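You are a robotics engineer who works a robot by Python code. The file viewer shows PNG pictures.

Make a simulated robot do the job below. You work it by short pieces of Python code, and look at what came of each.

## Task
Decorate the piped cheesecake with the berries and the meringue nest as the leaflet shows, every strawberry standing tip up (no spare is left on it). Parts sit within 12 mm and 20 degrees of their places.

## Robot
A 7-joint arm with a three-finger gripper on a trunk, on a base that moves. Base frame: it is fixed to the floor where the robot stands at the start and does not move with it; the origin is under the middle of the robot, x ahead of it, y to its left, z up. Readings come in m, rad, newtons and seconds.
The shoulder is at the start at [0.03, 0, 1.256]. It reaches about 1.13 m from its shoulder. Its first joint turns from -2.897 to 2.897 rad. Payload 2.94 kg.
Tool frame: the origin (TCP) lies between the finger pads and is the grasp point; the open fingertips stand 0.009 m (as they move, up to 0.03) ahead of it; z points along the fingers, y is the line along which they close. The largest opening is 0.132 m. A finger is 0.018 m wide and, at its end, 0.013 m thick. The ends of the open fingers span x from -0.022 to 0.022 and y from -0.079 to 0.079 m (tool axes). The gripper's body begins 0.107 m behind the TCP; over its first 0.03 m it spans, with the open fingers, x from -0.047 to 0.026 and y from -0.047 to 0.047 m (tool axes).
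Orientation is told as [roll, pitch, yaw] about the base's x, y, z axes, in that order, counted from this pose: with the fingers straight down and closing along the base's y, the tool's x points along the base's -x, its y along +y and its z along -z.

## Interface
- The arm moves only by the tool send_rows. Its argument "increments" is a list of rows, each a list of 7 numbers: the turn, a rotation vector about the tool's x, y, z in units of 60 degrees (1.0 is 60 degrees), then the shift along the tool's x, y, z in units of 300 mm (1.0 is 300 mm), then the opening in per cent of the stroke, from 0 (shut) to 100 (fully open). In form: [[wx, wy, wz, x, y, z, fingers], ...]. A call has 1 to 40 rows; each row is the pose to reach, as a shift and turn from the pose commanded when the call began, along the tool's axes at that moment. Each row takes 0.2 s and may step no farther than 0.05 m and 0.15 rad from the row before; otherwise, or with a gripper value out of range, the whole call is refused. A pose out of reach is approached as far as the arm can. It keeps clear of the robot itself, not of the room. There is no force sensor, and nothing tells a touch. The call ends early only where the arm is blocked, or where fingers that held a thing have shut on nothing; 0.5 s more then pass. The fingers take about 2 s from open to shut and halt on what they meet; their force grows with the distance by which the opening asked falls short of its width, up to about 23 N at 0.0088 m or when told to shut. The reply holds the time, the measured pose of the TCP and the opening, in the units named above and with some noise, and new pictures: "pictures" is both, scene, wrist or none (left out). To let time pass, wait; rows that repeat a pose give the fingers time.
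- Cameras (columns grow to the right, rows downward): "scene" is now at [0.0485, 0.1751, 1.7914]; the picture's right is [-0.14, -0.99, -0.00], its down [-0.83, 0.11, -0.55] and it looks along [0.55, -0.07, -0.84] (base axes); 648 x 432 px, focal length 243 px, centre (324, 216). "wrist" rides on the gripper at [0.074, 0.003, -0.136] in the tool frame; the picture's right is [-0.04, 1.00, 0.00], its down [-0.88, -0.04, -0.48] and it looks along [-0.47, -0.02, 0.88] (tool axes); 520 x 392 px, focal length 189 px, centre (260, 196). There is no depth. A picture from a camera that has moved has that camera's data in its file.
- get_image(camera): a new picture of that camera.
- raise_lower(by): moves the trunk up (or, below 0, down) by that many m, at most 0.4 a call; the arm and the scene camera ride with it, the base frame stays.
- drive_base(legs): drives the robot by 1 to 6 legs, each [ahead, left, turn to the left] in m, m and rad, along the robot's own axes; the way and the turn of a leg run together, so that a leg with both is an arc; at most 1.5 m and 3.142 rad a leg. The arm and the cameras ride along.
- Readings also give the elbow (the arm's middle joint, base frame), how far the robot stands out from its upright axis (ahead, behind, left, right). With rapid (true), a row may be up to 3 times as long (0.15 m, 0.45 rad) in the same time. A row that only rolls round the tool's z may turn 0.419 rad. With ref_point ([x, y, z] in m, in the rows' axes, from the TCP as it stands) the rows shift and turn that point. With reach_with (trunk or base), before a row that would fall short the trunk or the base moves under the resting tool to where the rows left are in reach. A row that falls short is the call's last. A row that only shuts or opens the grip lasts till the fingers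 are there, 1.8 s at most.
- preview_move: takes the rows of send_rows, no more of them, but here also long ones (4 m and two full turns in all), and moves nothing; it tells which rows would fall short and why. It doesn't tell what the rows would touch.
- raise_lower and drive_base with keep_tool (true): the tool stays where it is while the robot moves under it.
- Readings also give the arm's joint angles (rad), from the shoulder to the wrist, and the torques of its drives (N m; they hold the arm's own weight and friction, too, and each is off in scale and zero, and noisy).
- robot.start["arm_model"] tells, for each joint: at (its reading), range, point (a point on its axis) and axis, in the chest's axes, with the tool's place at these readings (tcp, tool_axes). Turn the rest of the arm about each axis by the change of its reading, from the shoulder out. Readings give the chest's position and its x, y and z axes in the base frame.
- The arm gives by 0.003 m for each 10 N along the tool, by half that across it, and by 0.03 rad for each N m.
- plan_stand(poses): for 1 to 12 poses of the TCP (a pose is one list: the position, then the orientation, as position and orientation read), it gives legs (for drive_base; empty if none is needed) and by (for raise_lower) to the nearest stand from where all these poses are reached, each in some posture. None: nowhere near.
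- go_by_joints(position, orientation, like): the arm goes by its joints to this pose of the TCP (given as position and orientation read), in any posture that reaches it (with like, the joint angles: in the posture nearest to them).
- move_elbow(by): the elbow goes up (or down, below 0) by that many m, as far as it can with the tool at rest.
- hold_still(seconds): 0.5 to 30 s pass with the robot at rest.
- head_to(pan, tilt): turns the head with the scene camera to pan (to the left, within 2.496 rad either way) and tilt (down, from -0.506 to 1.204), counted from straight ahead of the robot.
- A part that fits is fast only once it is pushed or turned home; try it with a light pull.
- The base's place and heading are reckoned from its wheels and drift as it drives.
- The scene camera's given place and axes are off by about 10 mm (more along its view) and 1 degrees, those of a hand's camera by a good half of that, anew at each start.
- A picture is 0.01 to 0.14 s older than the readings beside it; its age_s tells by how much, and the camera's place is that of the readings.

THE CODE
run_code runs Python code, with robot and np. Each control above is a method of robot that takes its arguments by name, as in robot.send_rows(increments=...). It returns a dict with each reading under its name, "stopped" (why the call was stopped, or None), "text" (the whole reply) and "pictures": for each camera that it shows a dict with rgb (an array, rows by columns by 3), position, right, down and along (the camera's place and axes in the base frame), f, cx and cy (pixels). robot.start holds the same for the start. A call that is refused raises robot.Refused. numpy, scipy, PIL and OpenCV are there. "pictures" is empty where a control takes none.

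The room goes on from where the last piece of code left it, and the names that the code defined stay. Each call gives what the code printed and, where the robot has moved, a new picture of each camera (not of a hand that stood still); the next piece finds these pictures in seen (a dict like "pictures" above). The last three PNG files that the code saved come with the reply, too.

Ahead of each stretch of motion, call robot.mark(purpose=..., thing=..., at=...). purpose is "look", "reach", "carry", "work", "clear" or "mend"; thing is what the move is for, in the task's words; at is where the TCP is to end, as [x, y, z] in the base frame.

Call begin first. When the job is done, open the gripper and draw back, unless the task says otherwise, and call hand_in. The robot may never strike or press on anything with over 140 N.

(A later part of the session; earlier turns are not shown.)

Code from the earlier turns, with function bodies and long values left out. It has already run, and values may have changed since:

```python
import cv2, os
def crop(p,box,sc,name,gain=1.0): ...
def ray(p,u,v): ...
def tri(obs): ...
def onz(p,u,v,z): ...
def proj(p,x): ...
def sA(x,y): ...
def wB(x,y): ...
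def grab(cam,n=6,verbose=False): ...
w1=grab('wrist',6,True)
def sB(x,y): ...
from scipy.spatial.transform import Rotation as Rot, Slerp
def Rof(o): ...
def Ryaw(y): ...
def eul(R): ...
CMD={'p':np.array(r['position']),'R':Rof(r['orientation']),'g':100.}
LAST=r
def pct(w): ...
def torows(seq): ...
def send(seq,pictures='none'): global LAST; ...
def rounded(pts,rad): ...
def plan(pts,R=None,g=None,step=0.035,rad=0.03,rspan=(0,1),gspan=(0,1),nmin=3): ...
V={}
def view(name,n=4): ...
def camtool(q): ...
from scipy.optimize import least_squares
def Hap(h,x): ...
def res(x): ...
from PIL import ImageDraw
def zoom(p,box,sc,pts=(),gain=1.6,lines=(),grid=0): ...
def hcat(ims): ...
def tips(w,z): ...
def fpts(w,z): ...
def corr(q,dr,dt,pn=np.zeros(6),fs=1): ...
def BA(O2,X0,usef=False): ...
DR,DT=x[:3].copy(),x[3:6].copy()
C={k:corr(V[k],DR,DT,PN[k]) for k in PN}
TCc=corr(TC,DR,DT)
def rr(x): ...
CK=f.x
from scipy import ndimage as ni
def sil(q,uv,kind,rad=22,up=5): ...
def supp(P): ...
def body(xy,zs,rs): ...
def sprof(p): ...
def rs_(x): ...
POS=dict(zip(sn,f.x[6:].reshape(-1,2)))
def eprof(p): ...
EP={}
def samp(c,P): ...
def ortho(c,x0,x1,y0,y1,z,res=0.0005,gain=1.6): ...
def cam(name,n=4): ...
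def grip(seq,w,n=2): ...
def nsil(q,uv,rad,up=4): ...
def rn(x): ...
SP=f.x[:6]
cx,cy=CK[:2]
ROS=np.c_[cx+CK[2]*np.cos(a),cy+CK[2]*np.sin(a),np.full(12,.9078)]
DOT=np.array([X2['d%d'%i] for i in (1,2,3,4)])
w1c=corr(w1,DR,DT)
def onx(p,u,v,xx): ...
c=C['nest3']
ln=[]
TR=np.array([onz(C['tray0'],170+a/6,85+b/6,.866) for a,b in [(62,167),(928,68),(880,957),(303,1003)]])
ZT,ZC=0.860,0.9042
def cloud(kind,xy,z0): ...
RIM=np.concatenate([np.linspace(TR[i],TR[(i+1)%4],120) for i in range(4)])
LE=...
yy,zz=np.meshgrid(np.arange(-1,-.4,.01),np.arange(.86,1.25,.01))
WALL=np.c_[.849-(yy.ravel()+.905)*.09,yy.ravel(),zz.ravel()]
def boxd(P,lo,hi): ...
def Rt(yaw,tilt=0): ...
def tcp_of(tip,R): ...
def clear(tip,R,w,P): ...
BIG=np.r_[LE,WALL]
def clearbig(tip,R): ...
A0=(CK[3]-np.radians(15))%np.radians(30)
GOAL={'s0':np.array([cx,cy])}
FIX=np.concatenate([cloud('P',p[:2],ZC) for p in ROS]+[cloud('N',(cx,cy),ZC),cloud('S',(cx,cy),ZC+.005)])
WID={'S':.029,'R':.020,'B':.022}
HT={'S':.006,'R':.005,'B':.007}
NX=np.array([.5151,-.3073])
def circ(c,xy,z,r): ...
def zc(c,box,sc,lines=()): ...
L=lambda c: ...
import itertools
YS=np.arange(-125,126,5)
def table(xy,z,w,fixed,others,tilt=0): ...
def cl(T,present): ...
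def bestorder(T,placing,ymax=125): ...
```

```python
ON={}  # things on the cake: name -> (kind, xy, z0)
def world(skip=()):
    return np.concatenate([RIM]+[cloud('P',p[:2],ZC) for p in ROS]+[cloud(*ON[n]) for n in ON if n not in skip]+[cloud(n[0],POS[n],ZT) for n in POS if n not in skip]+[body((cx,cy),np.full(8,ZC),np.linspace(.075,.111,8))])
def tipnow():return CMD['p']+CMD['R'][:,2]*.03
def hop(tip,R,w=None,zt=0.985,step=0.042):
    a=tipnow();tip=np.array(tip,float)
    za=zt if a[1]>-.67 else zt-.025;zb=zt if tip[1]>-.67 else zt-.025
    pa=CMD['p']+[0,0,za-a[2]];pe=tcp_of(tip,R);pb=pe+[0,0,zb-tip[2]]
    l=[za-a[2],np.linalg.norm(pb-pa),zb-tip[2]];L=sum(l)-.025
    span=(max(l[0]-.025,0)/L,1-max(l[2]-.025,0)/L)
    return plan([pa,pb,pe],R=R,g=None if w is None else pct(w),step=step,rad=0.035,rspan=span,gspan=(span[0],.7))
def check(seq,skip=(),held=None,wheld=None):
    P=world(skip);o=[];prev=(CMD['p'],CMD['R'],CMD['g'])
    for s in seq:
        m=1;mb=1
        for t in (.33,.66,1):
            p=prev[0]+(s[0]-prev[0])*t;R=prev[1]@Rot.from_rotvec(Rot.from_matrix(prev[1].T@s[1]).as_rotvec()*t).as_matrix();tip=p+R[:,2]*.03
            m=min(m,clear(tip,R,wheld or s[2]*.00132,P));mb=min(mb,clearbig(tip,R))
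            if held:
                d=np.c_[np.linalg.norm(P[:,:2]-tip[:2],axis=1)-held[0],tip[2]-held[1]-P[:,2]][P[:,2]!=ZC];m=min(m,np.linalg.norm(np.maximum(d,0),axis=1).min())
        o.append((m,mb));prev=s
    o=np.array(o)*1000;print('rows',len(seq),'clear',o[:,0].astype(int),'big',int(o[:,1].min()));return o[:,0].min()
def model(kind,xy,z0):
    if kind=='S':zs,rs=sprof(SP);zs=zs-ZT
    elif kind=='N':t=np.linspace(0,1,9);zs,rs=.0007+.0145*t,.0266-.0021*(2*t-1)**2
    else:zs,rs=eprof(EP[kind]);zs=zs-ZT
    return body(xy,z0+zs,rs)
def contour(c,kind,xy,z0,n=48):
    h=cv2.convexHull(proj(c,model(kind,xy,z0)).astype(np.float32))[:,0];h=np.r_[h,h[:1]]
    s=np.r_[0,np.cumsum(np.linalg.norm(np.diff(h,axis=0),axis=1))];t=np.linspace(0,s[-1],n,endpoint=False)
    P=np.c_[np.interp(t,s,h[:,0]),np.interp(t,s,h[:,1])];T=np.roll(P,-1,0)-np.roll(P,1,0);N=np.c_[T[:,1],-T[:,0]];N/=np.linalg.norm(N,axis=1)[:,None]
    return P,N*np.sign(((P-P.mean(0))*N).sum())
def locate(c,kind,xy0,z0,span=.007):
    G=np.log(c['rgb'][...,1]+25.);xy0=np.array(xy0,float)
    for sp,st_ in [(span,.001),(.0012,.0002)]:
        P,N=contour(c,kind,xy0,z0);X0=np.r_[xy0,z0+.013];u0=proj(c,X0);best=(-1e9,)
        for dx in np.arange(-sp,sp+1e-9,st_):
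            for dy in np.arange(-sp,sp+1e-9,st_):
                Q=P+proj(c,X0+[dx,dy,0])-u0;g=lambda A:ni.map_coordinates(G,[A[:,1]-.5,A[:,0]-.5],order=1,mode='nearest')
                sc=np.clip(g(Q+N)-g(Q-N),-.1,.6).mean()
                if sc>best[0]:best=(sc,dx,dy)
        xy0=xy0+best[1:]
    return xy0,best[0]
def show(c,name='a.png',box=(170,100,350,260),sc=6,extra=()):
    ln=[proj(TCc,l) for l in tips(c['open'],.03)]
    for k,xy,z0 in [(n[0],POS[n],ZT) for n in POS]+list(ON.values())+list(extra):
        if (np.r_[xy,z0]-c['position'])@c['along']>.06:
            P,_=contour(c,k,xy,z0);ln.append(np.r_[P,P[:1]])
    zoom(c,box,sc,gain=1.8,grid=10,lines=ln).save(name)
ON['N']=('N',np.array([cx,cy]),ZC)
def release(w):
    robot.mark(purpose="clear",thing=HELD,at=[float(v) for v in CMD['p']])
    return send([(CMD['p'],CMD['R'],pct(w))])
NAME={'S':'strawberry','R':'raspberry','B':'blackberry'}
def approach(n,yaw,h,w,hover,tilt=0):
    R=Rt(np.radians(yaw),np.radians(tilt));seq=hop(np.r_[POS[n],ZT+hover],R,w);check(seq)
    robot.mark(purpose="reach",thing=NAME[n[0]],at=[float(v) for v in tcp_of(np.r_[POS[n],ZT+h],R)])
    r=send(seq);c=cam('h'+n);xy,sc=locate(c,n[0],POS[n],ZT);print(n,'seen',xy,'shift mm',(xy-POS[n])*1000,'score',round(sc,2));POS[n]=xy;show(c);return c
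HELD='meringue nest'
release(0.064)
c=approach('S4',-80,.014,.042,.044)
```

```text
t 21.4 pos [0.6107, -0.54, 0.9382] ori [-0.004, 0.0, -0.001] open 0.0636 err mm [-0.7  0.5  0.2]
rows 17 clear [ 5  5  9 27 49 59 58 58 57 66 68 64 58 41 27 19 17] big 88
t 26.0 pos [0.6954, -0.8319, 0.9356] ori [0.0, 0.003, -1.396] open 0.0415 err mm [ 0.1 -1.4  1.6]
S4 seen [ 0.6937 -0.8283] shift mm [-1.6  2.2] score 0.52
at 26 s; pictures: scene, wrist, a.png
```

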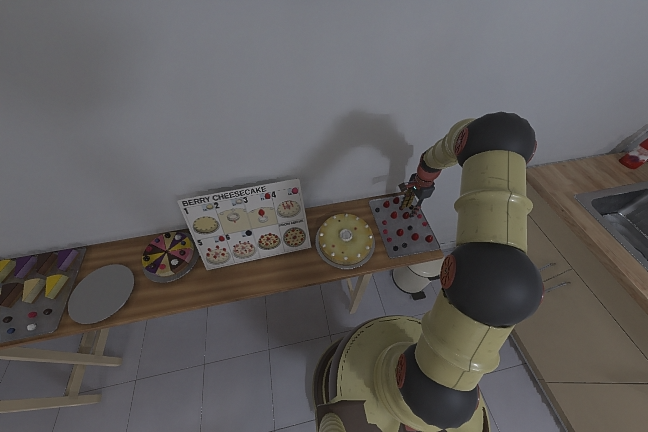

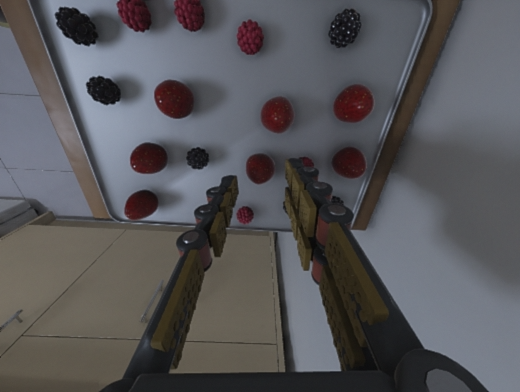

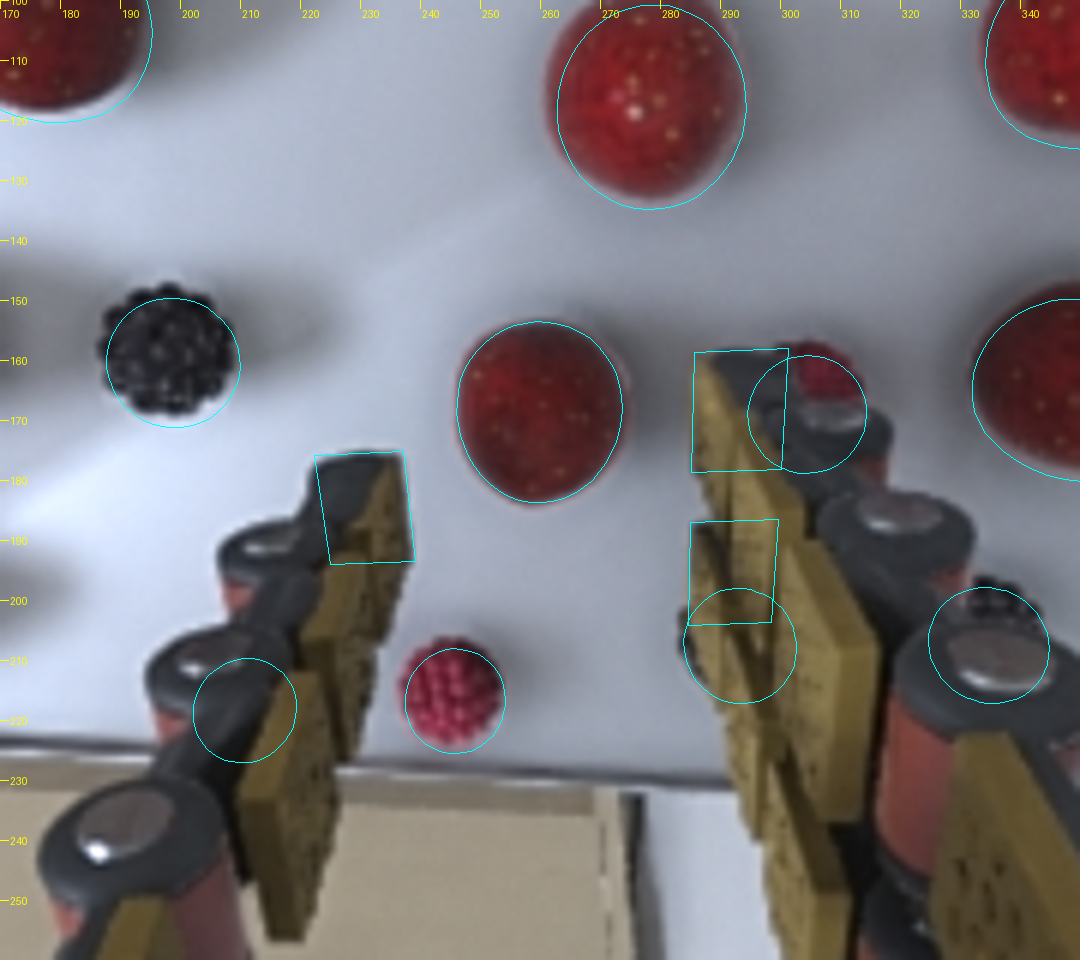

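```python
def camtip(c):
    Cw=np.stack([c['right'],c['down'],c['along']],1);Ct=np.stack([TCc['right'],TCc['down'],TCc['along']],1);R=Cw@Ct.T
    return c['position']+R@(np.array([0,0,.03])-TCc['position']),R
def fingermask(c,uv,m=14):
    h=c['open']/2
    for x0,x1,s in [(-.012,.012,-1),(-.025,.025,1)]:
        P=np.array([[x,s*y,z] for x in (x0,x1) for y in (h,h+.02) for z in (.03,-.1)]);H=cv2.convexHull(proj(TCc,P).astype(np.float32))
        if cv2.pointPolygonTest(H,(float(uv[0]),float(uv[1])),True)>-m:return True
    return not(22<uv[0]<498 and 20<uv[1]<350)
def register(c,items):
    Xs=[];U=[]
    for k,xy,z0 in items:
        X0=np.r_[xy,z0+.013]
        if (X0-c['position'])@c['along']<.06 or fingermask(c,proj(c,X0)):continue
        xy2,sc=locate(c,k,xy,z0,.005)
        if sc>.3:Xs.append(X0);U.append(proj(c,np.r_[xy2,z0+.013]))
    if len(Xs)<3:return None
    f=least_squares(lambda d:(proj(c,np.array(Xs)+d)-U).ravel()/.5,np.zeros(3),x_scale=.001,loss='soft_l1');print('register n',len(Xs),'shift mm',f.x*1000,'rms px',round(np.sqrt(np.mean(f.fun**2))*.5,2));return f.x
register(c,[(n[0],POS[n],ZT) for n in POS if n!='S4']);print((camtip(c)[0]-tipnow())*1000)
register(C['nest3'],[(n[0],POS[n],ZT) for n in POS if n!='S4'])
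def offs(c):
    d=camtip(c)[0]-tipnow();d[2]=(d[2]+LAST['position'][2]-CMD['p'][2])/2;return d
def take(n,h,w):
    global HELD,HH,HK
    c=C['h'+n];d=offs(c);tip=np.r_[POS[n],ZT+h]-d;a=tipnow()
    seq=plan([tcp_of(np.r_[tip[:2],a[2]-.4*(a[2]-tip[2])],CMD['R']),tcp_of(tip,CMD['R'])],step=.012,rad=.005)
    r=send(grip(seq,w,1));print('torques',r['joint torques']);c=cam('g'+n);HELD=NAME[n[0]];HK=n[0]
    t,R=camtip(c);xy,sc=locate(c,n[0],POS[n],ZT,.005);POS[n]=xy;show(c,box=(205,135,315,235),sc=8);POS.pop(n)
    HH=R.T@(np.r_[xy,t[2]-h]-t);print('base of berry from the tips (tool, mm)',HH*1000,'score',round(sc,2),'tip z',t[2])
take('S4',.014,.0235)
```

```text
register n 11 shift mm [-1.2126  2.254   0.5056] rms px 0.24
[ 0.5266 -0.0853  0.1918]
register n 11 shift mm [-1.4853 -1.1003 -0.1904] rms px 0.22
t 28.3 pos [0.6925, -0.8281, 0.9032] ori [0.006, 0.004, -1.396] open 0.03 err mm [-0.7  0.1  0.1]
torques [-0.91, -32.62, -21.24, -11.25, 0.06, 0.07, 0.07]
base of berry from the tips (tool, mm) [-2.6616 -0.079  13.9926] score 0.42 tip z 0.8741282037798751
at 28 s; pictures: scene, wrist, a.png
```

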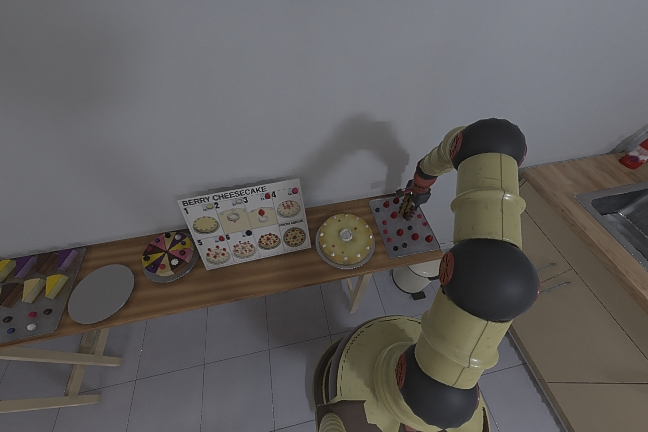

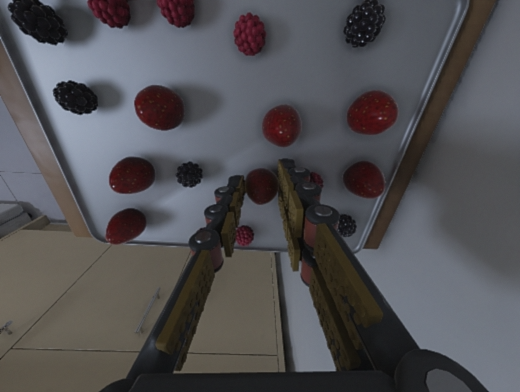

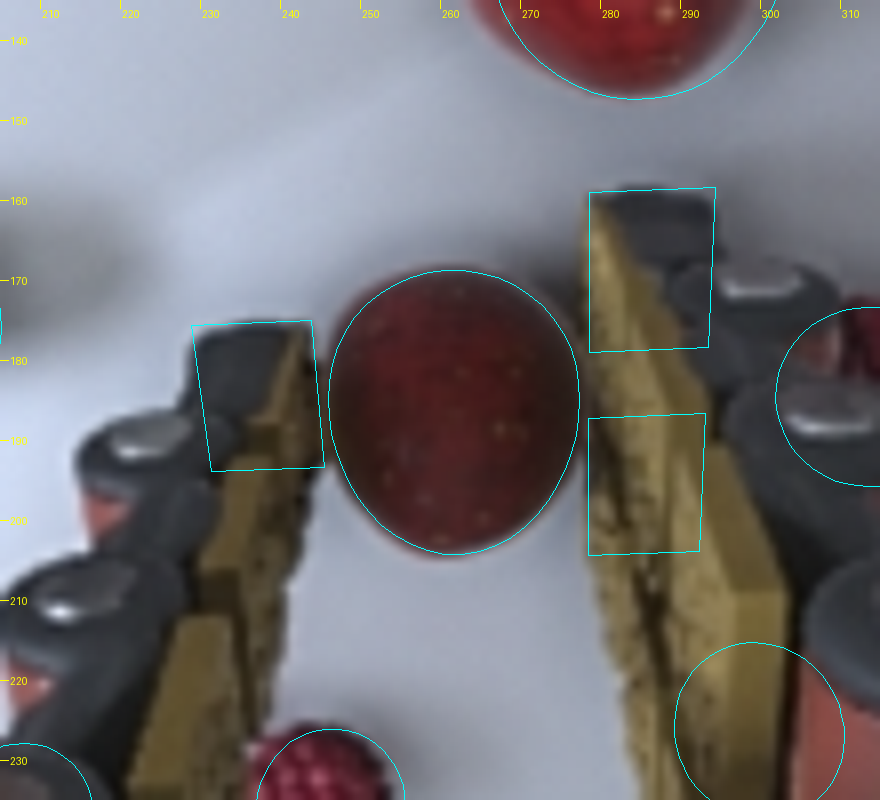

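```python
register(C['gS4'],[(n[0],POS[n],ZT) for n in POS]);print((camtip(C['gS4'])[0]-tipnow())*1000)
SP=np.array([.8598,.0402,.0149,.0095,.0098,.68]);WID['S']=.030
def bring(xy,z0,yaw,above,tilt=0,rad=.016):
    R=Rt(np.radians(yaw),np.radians(tilt));tip=np.r_[xy,z0]-R@HH
    seq=hop(tip+[0,0,above],R);check(seq,held=(rad,HH[2]),wheld=LAST['opening'])
    robot.mark(purpose="carry",thing=HELD,at=[float(v) for v in tcp_of(tip,R)])
    r=send(seq);print('torques',r['joint torques']);c=cam('b%d'%len(V));return c
def heldnow(c):
    t,R=camtip(c);b=t+R@HH;xy,sc=locate(c,HK,b[:2],b[2],.004);print('held berry base',np.r_[xy,b[2]],'slip mm',(xy-b[:2])*1000,'score',round(sc,2));return (HK,xy,b[2])
c=bring((cx,cy),ZC+.0055,-95,.02)
hb=heldnow(c);show(c,extra=[hb])
```

```text
register n 11 shift mm [-2.2211  1.0162  0.8733] rms px 0.42
[-0.2935  1.1073  1.0241]
rows 14 clear [ 8 11 18 32 45 52 68 46 44 47 46 31 16 12] big 79
t 32.3 pos [0.6119, -0.5373, 0.9738] ori [0.001, 0.002, -1.658] open 0.03 err mm [0.2 0.6 0.1]
torques [-0.94, -24.2, -18.33, -10.23, 0.05, -0.16, 0.08]
held berry base [ 0.6101 -0.54    0.9293] slip mm [0.  0.2] score 0.37
at 32 s; pictures: scene, wrist, a.png
```

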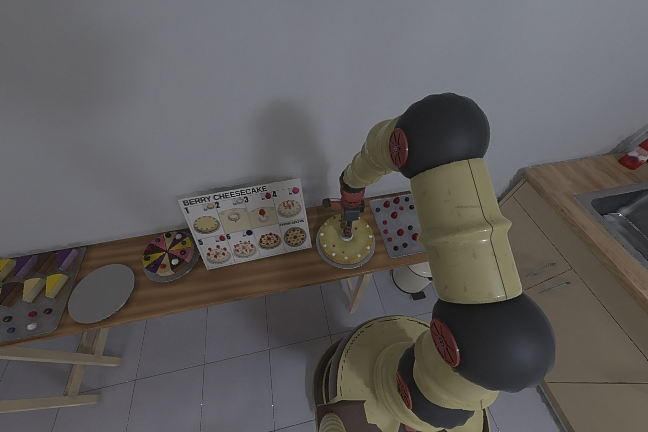

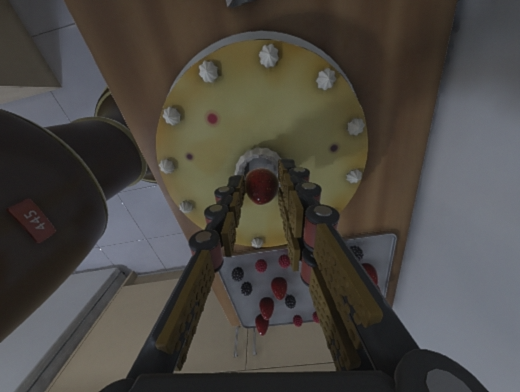

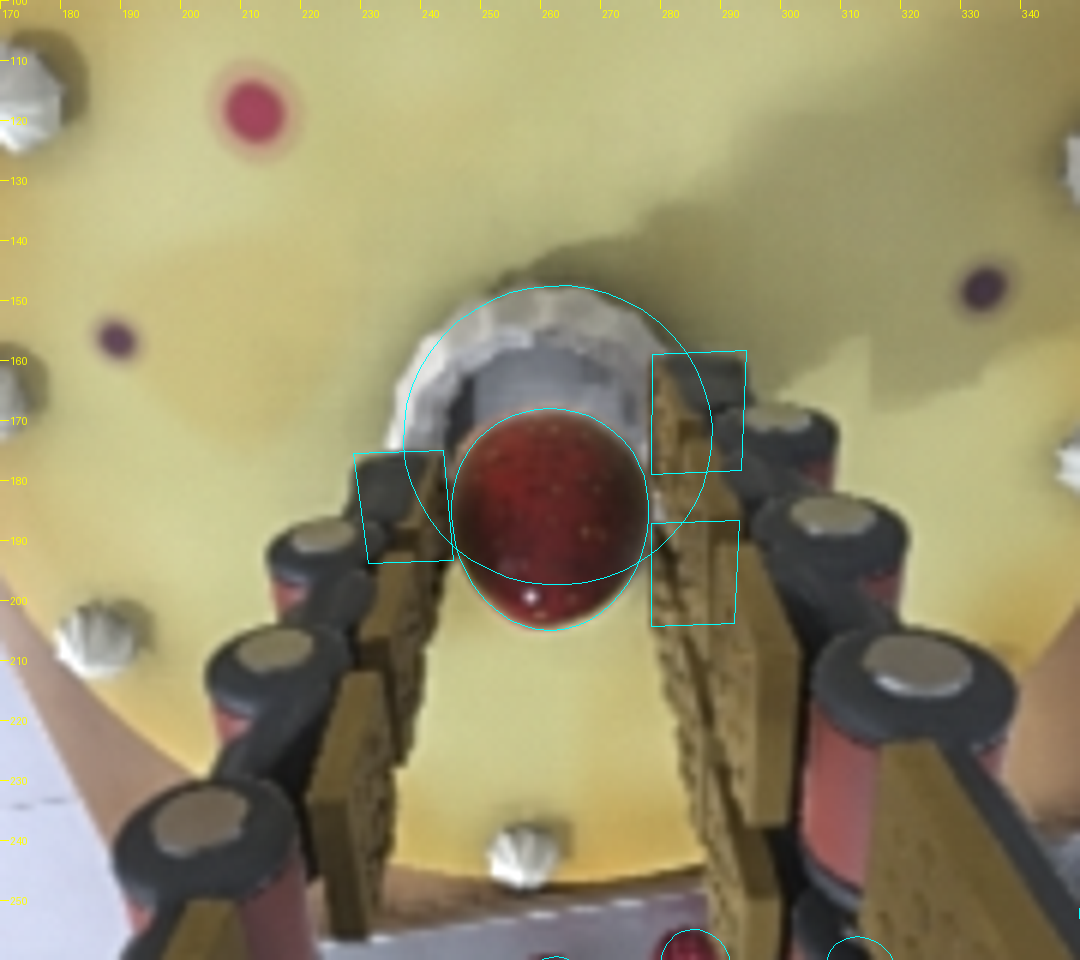

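```python
def blob(c,uv,rad,sign):
    u0,v0=int(round(uv[0]))-rad,int(round(uv[1]))-rad
    a=c['rgb'][v0:v0+2*rad,u0:u0+2*rad]
    if a.shape[:2]!=(2*rad,2*rad):return None
    a=cv2.resize(a.astype(np.float32),None,fx=4,fy=4,interpolation=cv2.INTER_CUBIC);G=a[...,1]
    k=rad*4;sub=G[k-14:k+14,k-14:k+14];i,j=np.unravel_index(sub.argmin(),sub.shape);i+=k-14;j+=k-14
    m=G<(G[i,j]+np.median(G))/2;lab,_=ni.label(m);m=lab==lab[i,j]
    if m[0].any() or m[-1].any() or m[:,0].any() or m[:,-1].any() or G[i,j]>.7*np.median(G):return None
    v,u=ni.center_of_mass(m);return np.array([u0+(u+.5)/4,v0+(v+.5)/4])
def cakeshift(c):
    o=[]
    for D in DOT:
        uv=proj(c,D)
        if fingermask(c,uv,4) or any(np.linalg.norm(proj(c,model(*m))-uv,axis=1).min()<7 for m in ON.values()):continue
        b=blob(c,uv,11,-1)
        if b is not None:o.append((onz(c,*b,D[2])-D)[:2])
    print('cake shift by dots mm',np.round(np.array(o)*1000,1).tolist());return np.mean(o,0) if o else None
s=cakeshift(c)
xy,sc=locate(dict(c,rgb=np.repeat(np.clip(300*(1-c['rgb'][...,2:3]/(c['rgb'][...,1:2]+1)),0,255),3,2)),'N',(cx,cy),ZC,.005);print('nest',xy,sc)
def lower(d):
    p=CMD['p'];d=np.array(d,float)
    r=send(plan([p+[d[0],d[1],.4*d[2]],p+d],step=.009,rad=.005));print('torques',r['joint torques']);c=cam('l%d'%len(V));return c
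d=np.clip(xy-hb[1],-.002,.002);print(d)
c=lower([d[0],d[1],-.0197]);hb=heldnow(c);show(c,extra=[hb],box=(205,135,315,235),sc=8)
```

```text
cake shift by dots mm [[-1.7, 0.6], [-1.5, 0.7], [-2.4, 0.7]]
nest [ 0.609  -0.5407] 0.2923290726555803
[-0.0011 -0.0007]
t 33.6 pos [0.6108, -0.539, 0.9545] ori [0.001, 0.002, -1.658] open 0.03 err mm [ 0.1 -0.4  0.5]
torques [-0.66, -25.03, -18.8, -10.4, 0.12, -0.06, 0.01]
held berry base [ 0.6121 -0.5369  0.9109] slip mm [1.6 3.6] score 0.23
at 34 s; pictures: scene, wrist, a.png
```

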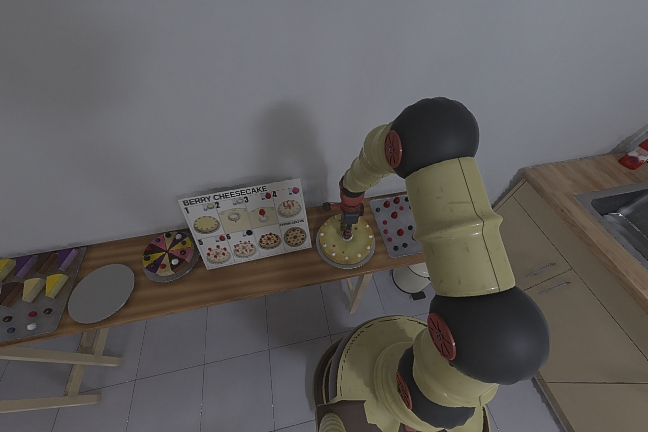

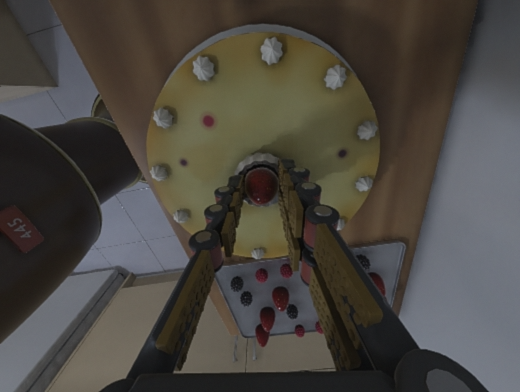

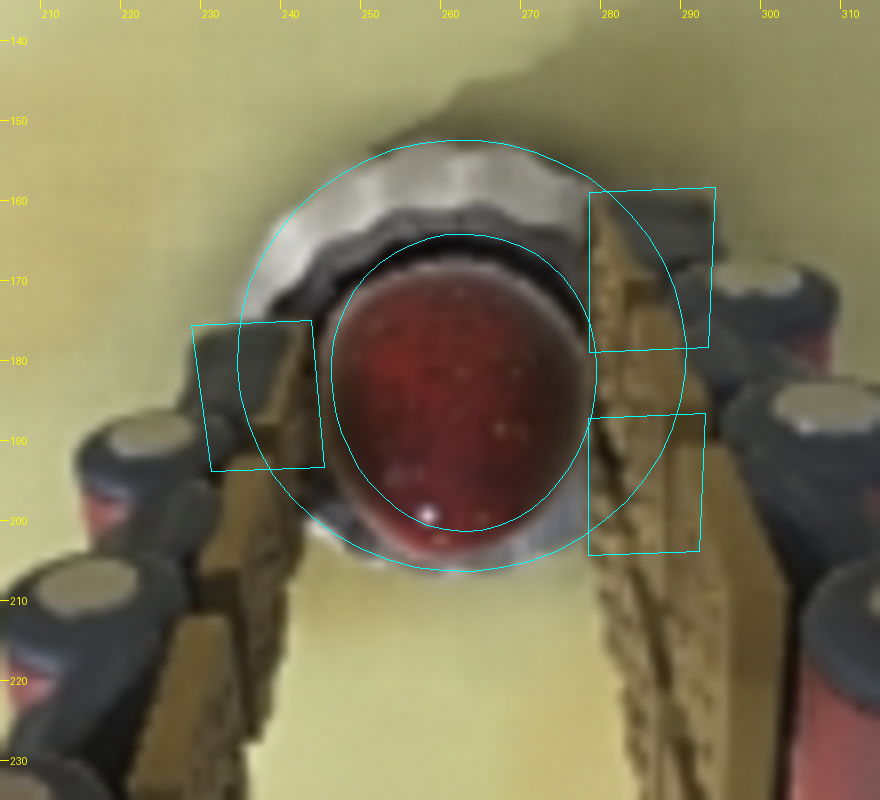

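```python
release(0.042);ON['s0']=('S',np.array([cx-.0005,cy-.001]),ZC+.0055);ON['N']=('N',np.array([cx-.0005,cy-.0005]),ZC)
c=cam('rel0');zoom(c,(205,135,315,235),6,gain=1.8,grid=10).save('b.png')
c=approach('R2',-110,.007,.029,.028)
```

```text
t 34.4 pos [0.6109, -0.5391, 0.9549] ori [0.0, 0.0, -1.658] open 0.0422 err mm [ 0.2 -0.5  0.9]
rows 10 clear [ 5  8 20 35 55 52 55 36 16 10] big 74
t 37.4 pos [0.6296, -0.7195, 0.9196] ori [0.002, 0.003, -1.92] open 0.0301 err mm [ 1.4 -1.1  1.6]
R2 seen [ 0.6264 -0.7164] shift mm [-1.8  2. ] score 0.56
at 37 s; pictures: scene, wrist, b.png, a.png
```

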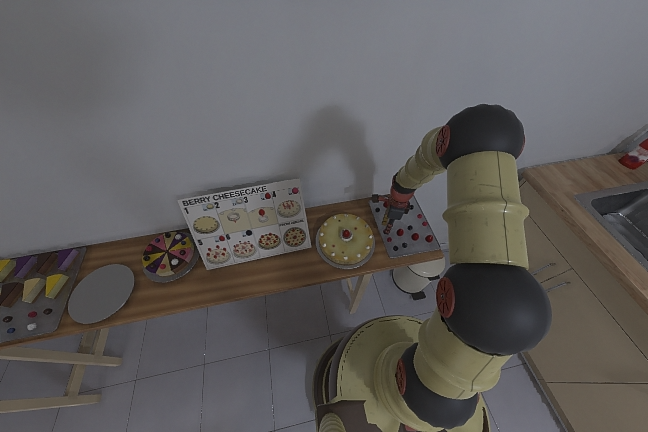

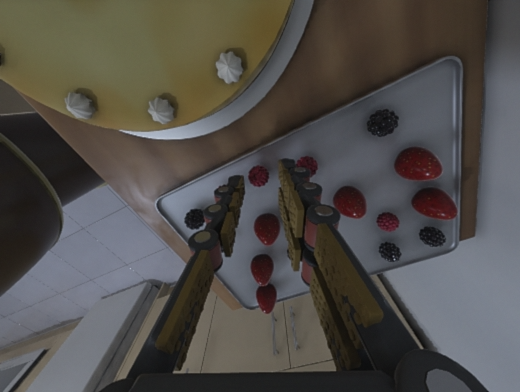

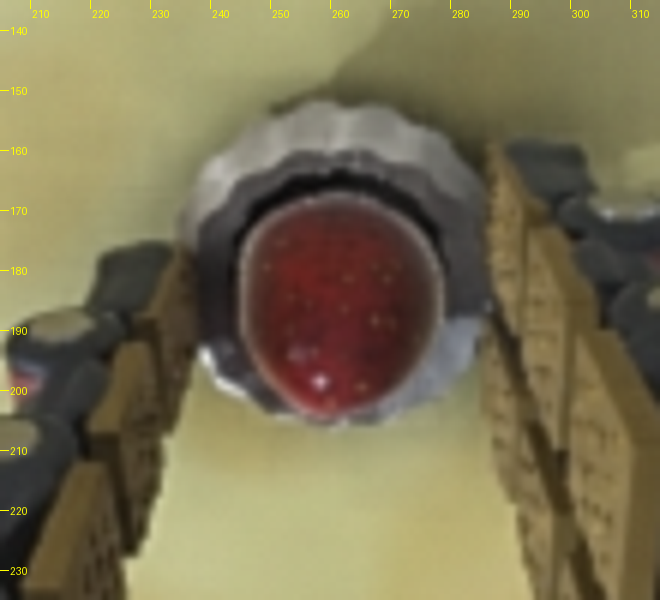

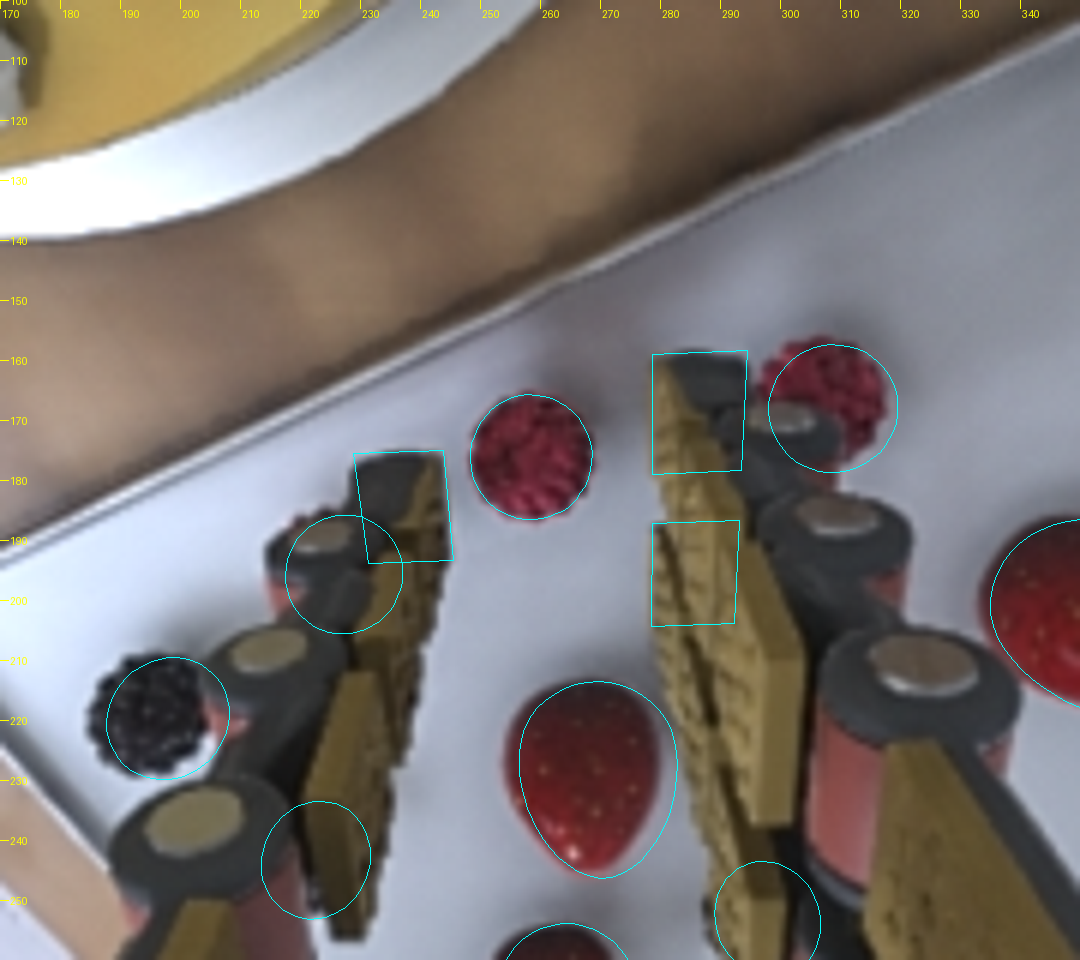

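```python
sh=register(c,[(n[0],POS[n],ZT) for n in POS if n!='R2'])
sh3=np.array([-.0015,-.0011,0])
def prof(c,shift,z,x=.63):
    ys=np.arange(-.712,-.684,.001);xs=np.arange(-.015,.0151,.001)
    return np.mean([samp(c,np.c_[np.full(len(ys),x+d),ys+d*.058,np.full(len(ys),z)]+shift) for d in xs],0)
for z in (.863,.866,.869):
    print(z)
    for cc,s_ in [(c,sh),(C['tray0'],0),(C['nest3'],sh3)]:
        p=prof(cc,s_,z);print(' ',' '.join('%3d'%v for v in p[:,2]))
def foot(c,xy,R,w,z,name='b.png',span=.05):
    im=ortho(c,xy[0]-span,xy[0]+span,xy[1]-span,xy[1]+span,z,.000125,2.0);d=ImageDraw.Draw(im)
    for l in tips(w,0):
        P=l@R.T;d.line([((span-p[1])/.000125,(span-p[0])/.000125) for p in P],fill=(0,255,0))
    im.save(name)
foot(c,POS['R2'],CMD['R'],.030,.867)
```

```text
register n 8 shift mm [-2.1505  2.245   0.4724] rms px 0.28
0.863
   55  63  73  79  82  83  84  85  86  85  83  82  79  70  62  74  69  44  30  27  32  38  40  41  43  44  44  45
   57  57  58  59  63  67  73  76  78  78  78  78  77  73  67  60  59  60  55  48  44  42  42  41  41  41  41  42
   53  59  63  66  66  67  69  70  71  71  71  70  70  72  72  59  43  35  32  31  29  24  21  21  25  30  33  35
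0.866
   49  56  64  74  80  82  84  85  86  87  86  84  82  78  68  64  77  61  37  28  28  35  39  41  42  43  44  45
   57  58  59  62  66  72  76  77  78  78  78  77  74  68  61  59  60  55  49  45  42  42  42  41  41  41  42  43
   44  47  50  55  60  64  66  67  68  69  70  71  71  71  70  71  73  67  51  38  33  32  31  26  22  21  24  28
0.869
   47  50  57  66  76  81  83  85  86  87  87  86  84  82  77  65  68  76  52  33  27  30  37  40  41  43  44  45
   58  59  61  66  71  76  77  78  78  78  77  75  69  62  59  60  56  49  45  43  42  42  42  41  41  42  43  43
   43  43  44  45  48  51  57  62  66  67  68  69  70  71  72  72  71  71  73  73  60  43  35  33  32  29  23  21
at 37 s; pictures: b.png
```

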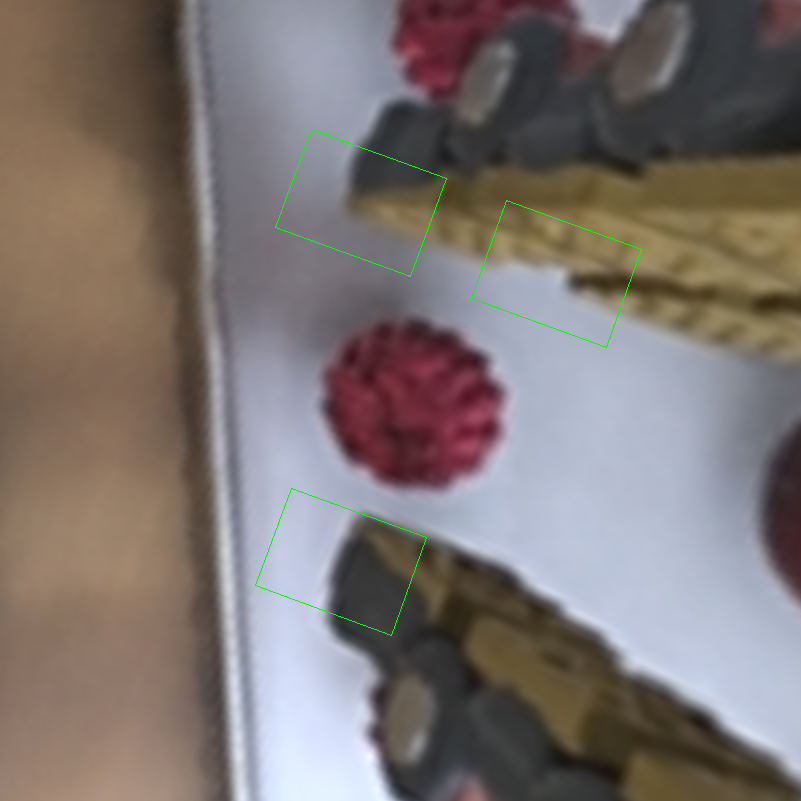

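```python
take('R2',.007,.016)
```

```text
t 39.3 pos [0.6244, -0.7189, 0.8961] ori [0.001, 0.003, -1.92] open 0.0206 err mm [-0.7 -0.8  0.8]
torques [-0.52, -27.47, -18.73, -8.9, 0.11, -0.12, 0.07]
base of berry from the tips (tool, mm) [ 1.1773 -0.2911  7.0058] score 0.3 tip z 0.8644608601674952
at 39 s; pictures: scene, wrist, a.png
```

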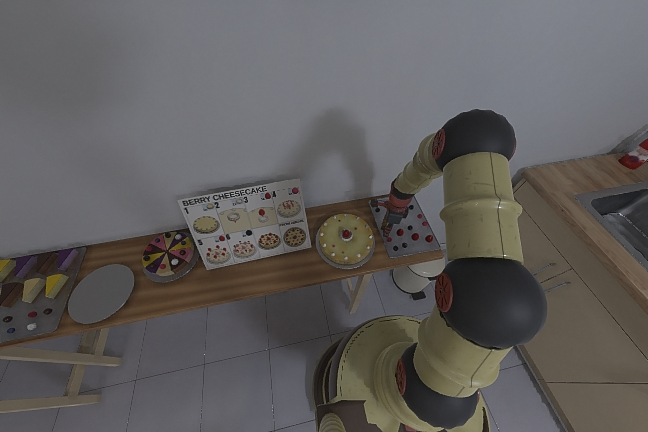

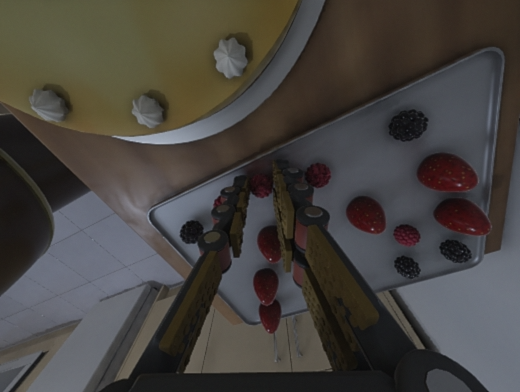

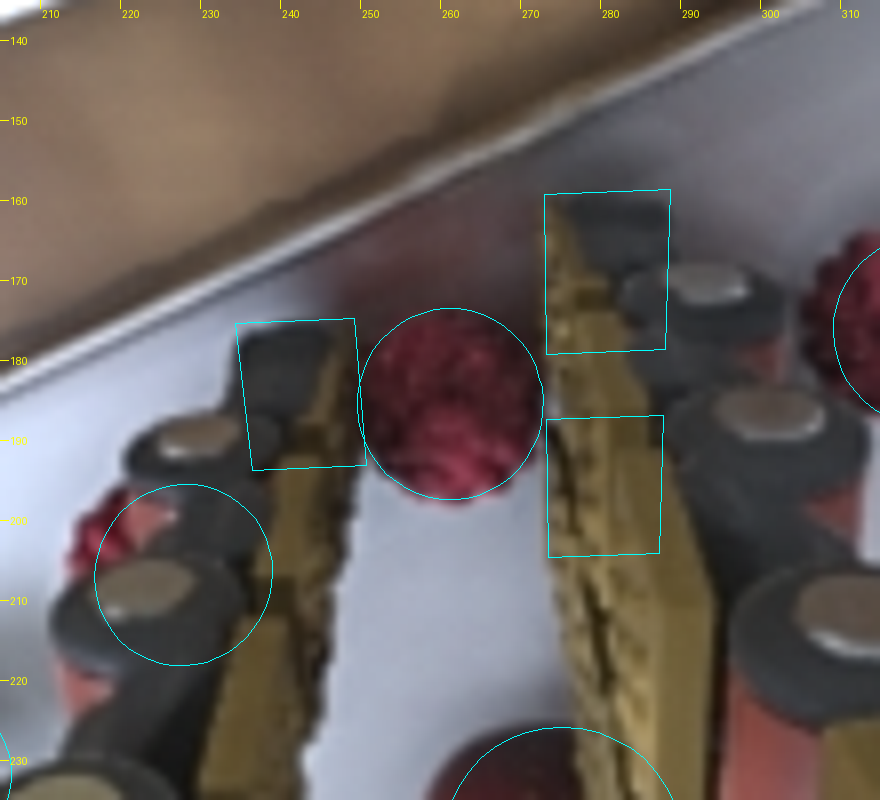

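```python
def rosblob(c,X):
    uv=proj(c,X);H=cv2.convexHull(proj(c,cloud('P',X[:2],ZC)).astype(np.float32));A=cv2.contourArea(H);rad=int(np.abs(H[:,0]-uv).max())+6
    u0,v0=int(round(uv[0]))-rad,int(round(uv[1]))-rad
    if u0<0 or v0<0:return None
    a=c['rgb'][v0:v0+2*rad,u0:u0+2*rad]
    if a.shape[:2]!=(2*rad,2*rad):return None
    a=cv2.resize(a.astype(np.float32),None,fx=3,fy=3,interpolation=cv2.INTER_CUBIC);m=a[...,2]/(a[...,0]+1)>.8;lab,_=ni.label(m)
    if lab[rad*3,rad*3]==0:return None
    m=lab==lab[rad*3,rad*3]
    if m[0].any() or m[-1].any() or m[:,0].any() or m[:,-1].any() or not .7<m.sum()/9/A<1.4:return None
    v,u=ni.center_of_mass(m);return np.array([u0+(u+.5)/3,v0+(v+.5)/3])
def cakereg(c):
    Xs=[];U=[]
    for i,D in enumerate(np.r_[DOT,ROS]):
        if (D-c['position'])@c['along']<.06:continue
        uv=proj(c,D)
        if fingermask(c,uv,4 if i<4 else 8) or any(np.linalg.norm(proj(c,model(*m))-uv,axis=1).min()<(7 if i<4 else 12) for m in ON.values()):continue
        b=blob(c,uv,11,-1) if i<4 else rosblob(c,D)
        if b is not None:Xs.append(D);U.append(b)
    if len(Xs)<3:print('cakereg: too few');return None
    f=least_squares(lambda d:(proj(c,np.array(Xs)+d)-U).ravel()/.5,np.zeros(3),x_scale=.001,loss='soft_l1');print('cakereg n',len(Xs),'shift mm',f.x*1000,'rms px',round(np.sqrt(np.mean(f.fun**2))*.5,2));return f.x
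def shifted(c,s):return dict(c,position=c['position']-s)
def fixheld(c):
    global HH
    s=register(c,[(n[0],POS[n],ZT) for n in POS]);t,R=camtip(c);h=t[2]-ZT-s[2];b=t+R@HH
    xy,sc=locate(c,HK,b[:2],t[2]-h,.003);HH=R.T@(np.r_[xy,t[2]-h]-t);print('HH mm',HH*1000,round(sc,2))
fixheld(C['gR2'])
def over(g,yaw,above,tilt=0):
    global TGT,DD
    c=bring(GOAL[g]+[-.0015,0],ZC,yaw,above,tilt,WID[HK]/2+.0005);s=cakereg(c);c=shifted(c,s);hb=heldnow(c);TGT=g
    DD=np.r_[GOAL[g],ZC]-np.r_[hb[1],hb[2]];t,R=camtip(c)
    print('to go mm',DD*1000,'finger clearance when open',round(1000*clear(t+DD,R,WID[HK]+.009,world()),1));show(c,extra=[hb,(HK,GOAL[g],ZC)],box=(150,70,370,270),sc=5);return c
c=over('r1',-122,.02)
```

```text
register n 5 shift mm [-3.0218  1.2881 -1.5648] rms px 0.42
HH mm [ 0.1057 -0.3228  6.0262] 0.3
rows 11 clear [ 2  4 24 54 47 46 34 31 28 15 11] big 44
t 42.8 pos [0.6486, -0.5124, 0.9605] ori [0.005, -0.001, -2.125] open 0.0206 err mm [-1.   1.4  0.3]
torques [-0.77, -27.17, -19.26, -10.52, 0.01, -0.09, 0.1]
cakereg n 8 shift mm [ 0.1449  0.7747 -0.7004] rms px 0.24
held berry base [ 0.6498 -0.5137  0.9247] slip mm [0. 0.] score 0.35
to go mm [  1.1076   0.0872 -20.4722] finger clearance when open 6.1
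at 43 s; pictures: scene, wrist, a.png
```

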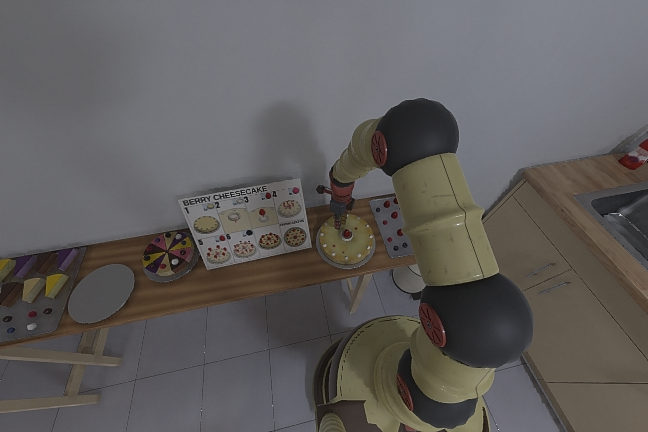

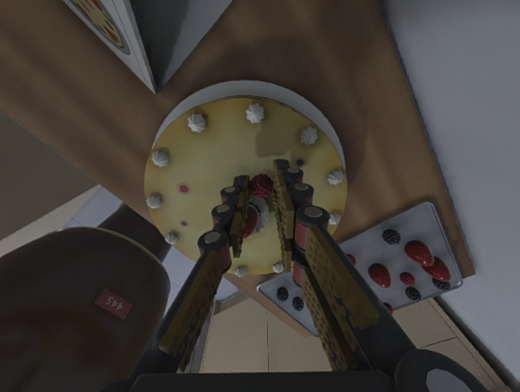

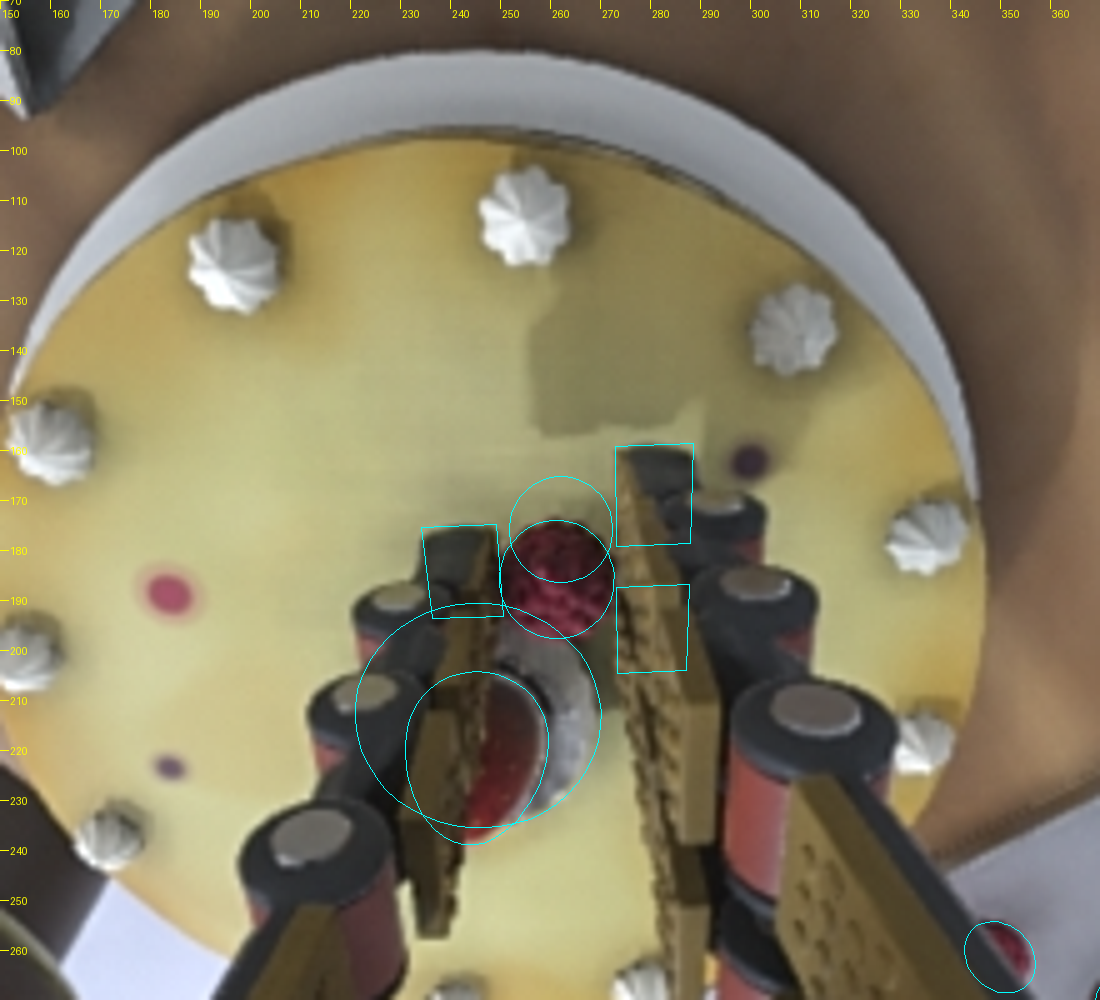

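```python
def setdown(dw=.009,dz=0.):
    p=CMD['p'];d=DD+[0,0,dz]
    r=send(plan([p+[d[0],d[1],.4*d[2]],p+d],step=.009,rad=.005));print('torques',r['joint torques'])
    release(LAST['opening']+dw);c=cam('rel'+TGT);ON[TGT]=(HK,GOAL[TGT],ZC);s=cakereg(c)
    if s is not None:c=shifted(c,s)
    xy,sc=locate(c,HK,GOAL[TGT],ZC,.005);t,R=camtip(c)
    print(TGT,'off mm',(xy-GOAL[TGT])*1000,'score',round(sc,2),'base height at release mm',round((t[2]+(R@HH)[2]-ZC)*1000,1));ON[TGT]=(HK,xy,ZC);show(c,'b.png',box=(205,135,315,235),sc=6)
setdown()
SH=lambda yaw:(Rot.from_euler('z',yaw,degrees=True).as_matrix()[:2,:2]-np.eye(2))@np.array([0,-.0015])+[-.001,.0005]
POS['R1']=POS['R1']+SH(-105)
c=approach('R1',-105,.006,.031,.028)
```

```text
t 43.9 pos [0.6504, -0.5136, 0.9409] ori [0.005, -0.003, -2.125] open 0.0206 err mm [-0.3  0.1  1.1]
torques [-1.37, -27.28, -18.9, -10.39, 0.15, -0.07, 0.13]
t 45.0 pos [0.6502, -0.5137, 0.9401] ori [0.0, 0.003, -2.127] open 0.0292 err mm [-0.5  0.   0.3]
cakereg n 8 shift mm [-0.5024  0.613   0.4441] rms px 0.35
r1 off mm [3.2 1.6] score 0.12 base height at release mm -0.2
rows 12 clear [ 2  3 19 28 29 39 51 52 49 26 16 12] big 37
t 48.7 pos [0.5856, -0.7218, 0.9181] ori [-0.002, 0.0, -1.836] open 0.0318 err mm [-0.2 -0.1  0.1]
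R1 seen [ 0.587  -0.7231] shift mm [ 1.2 -1.4] score 0.51
at 49 s; pictures: scene, wrist, b.png, a.png
```

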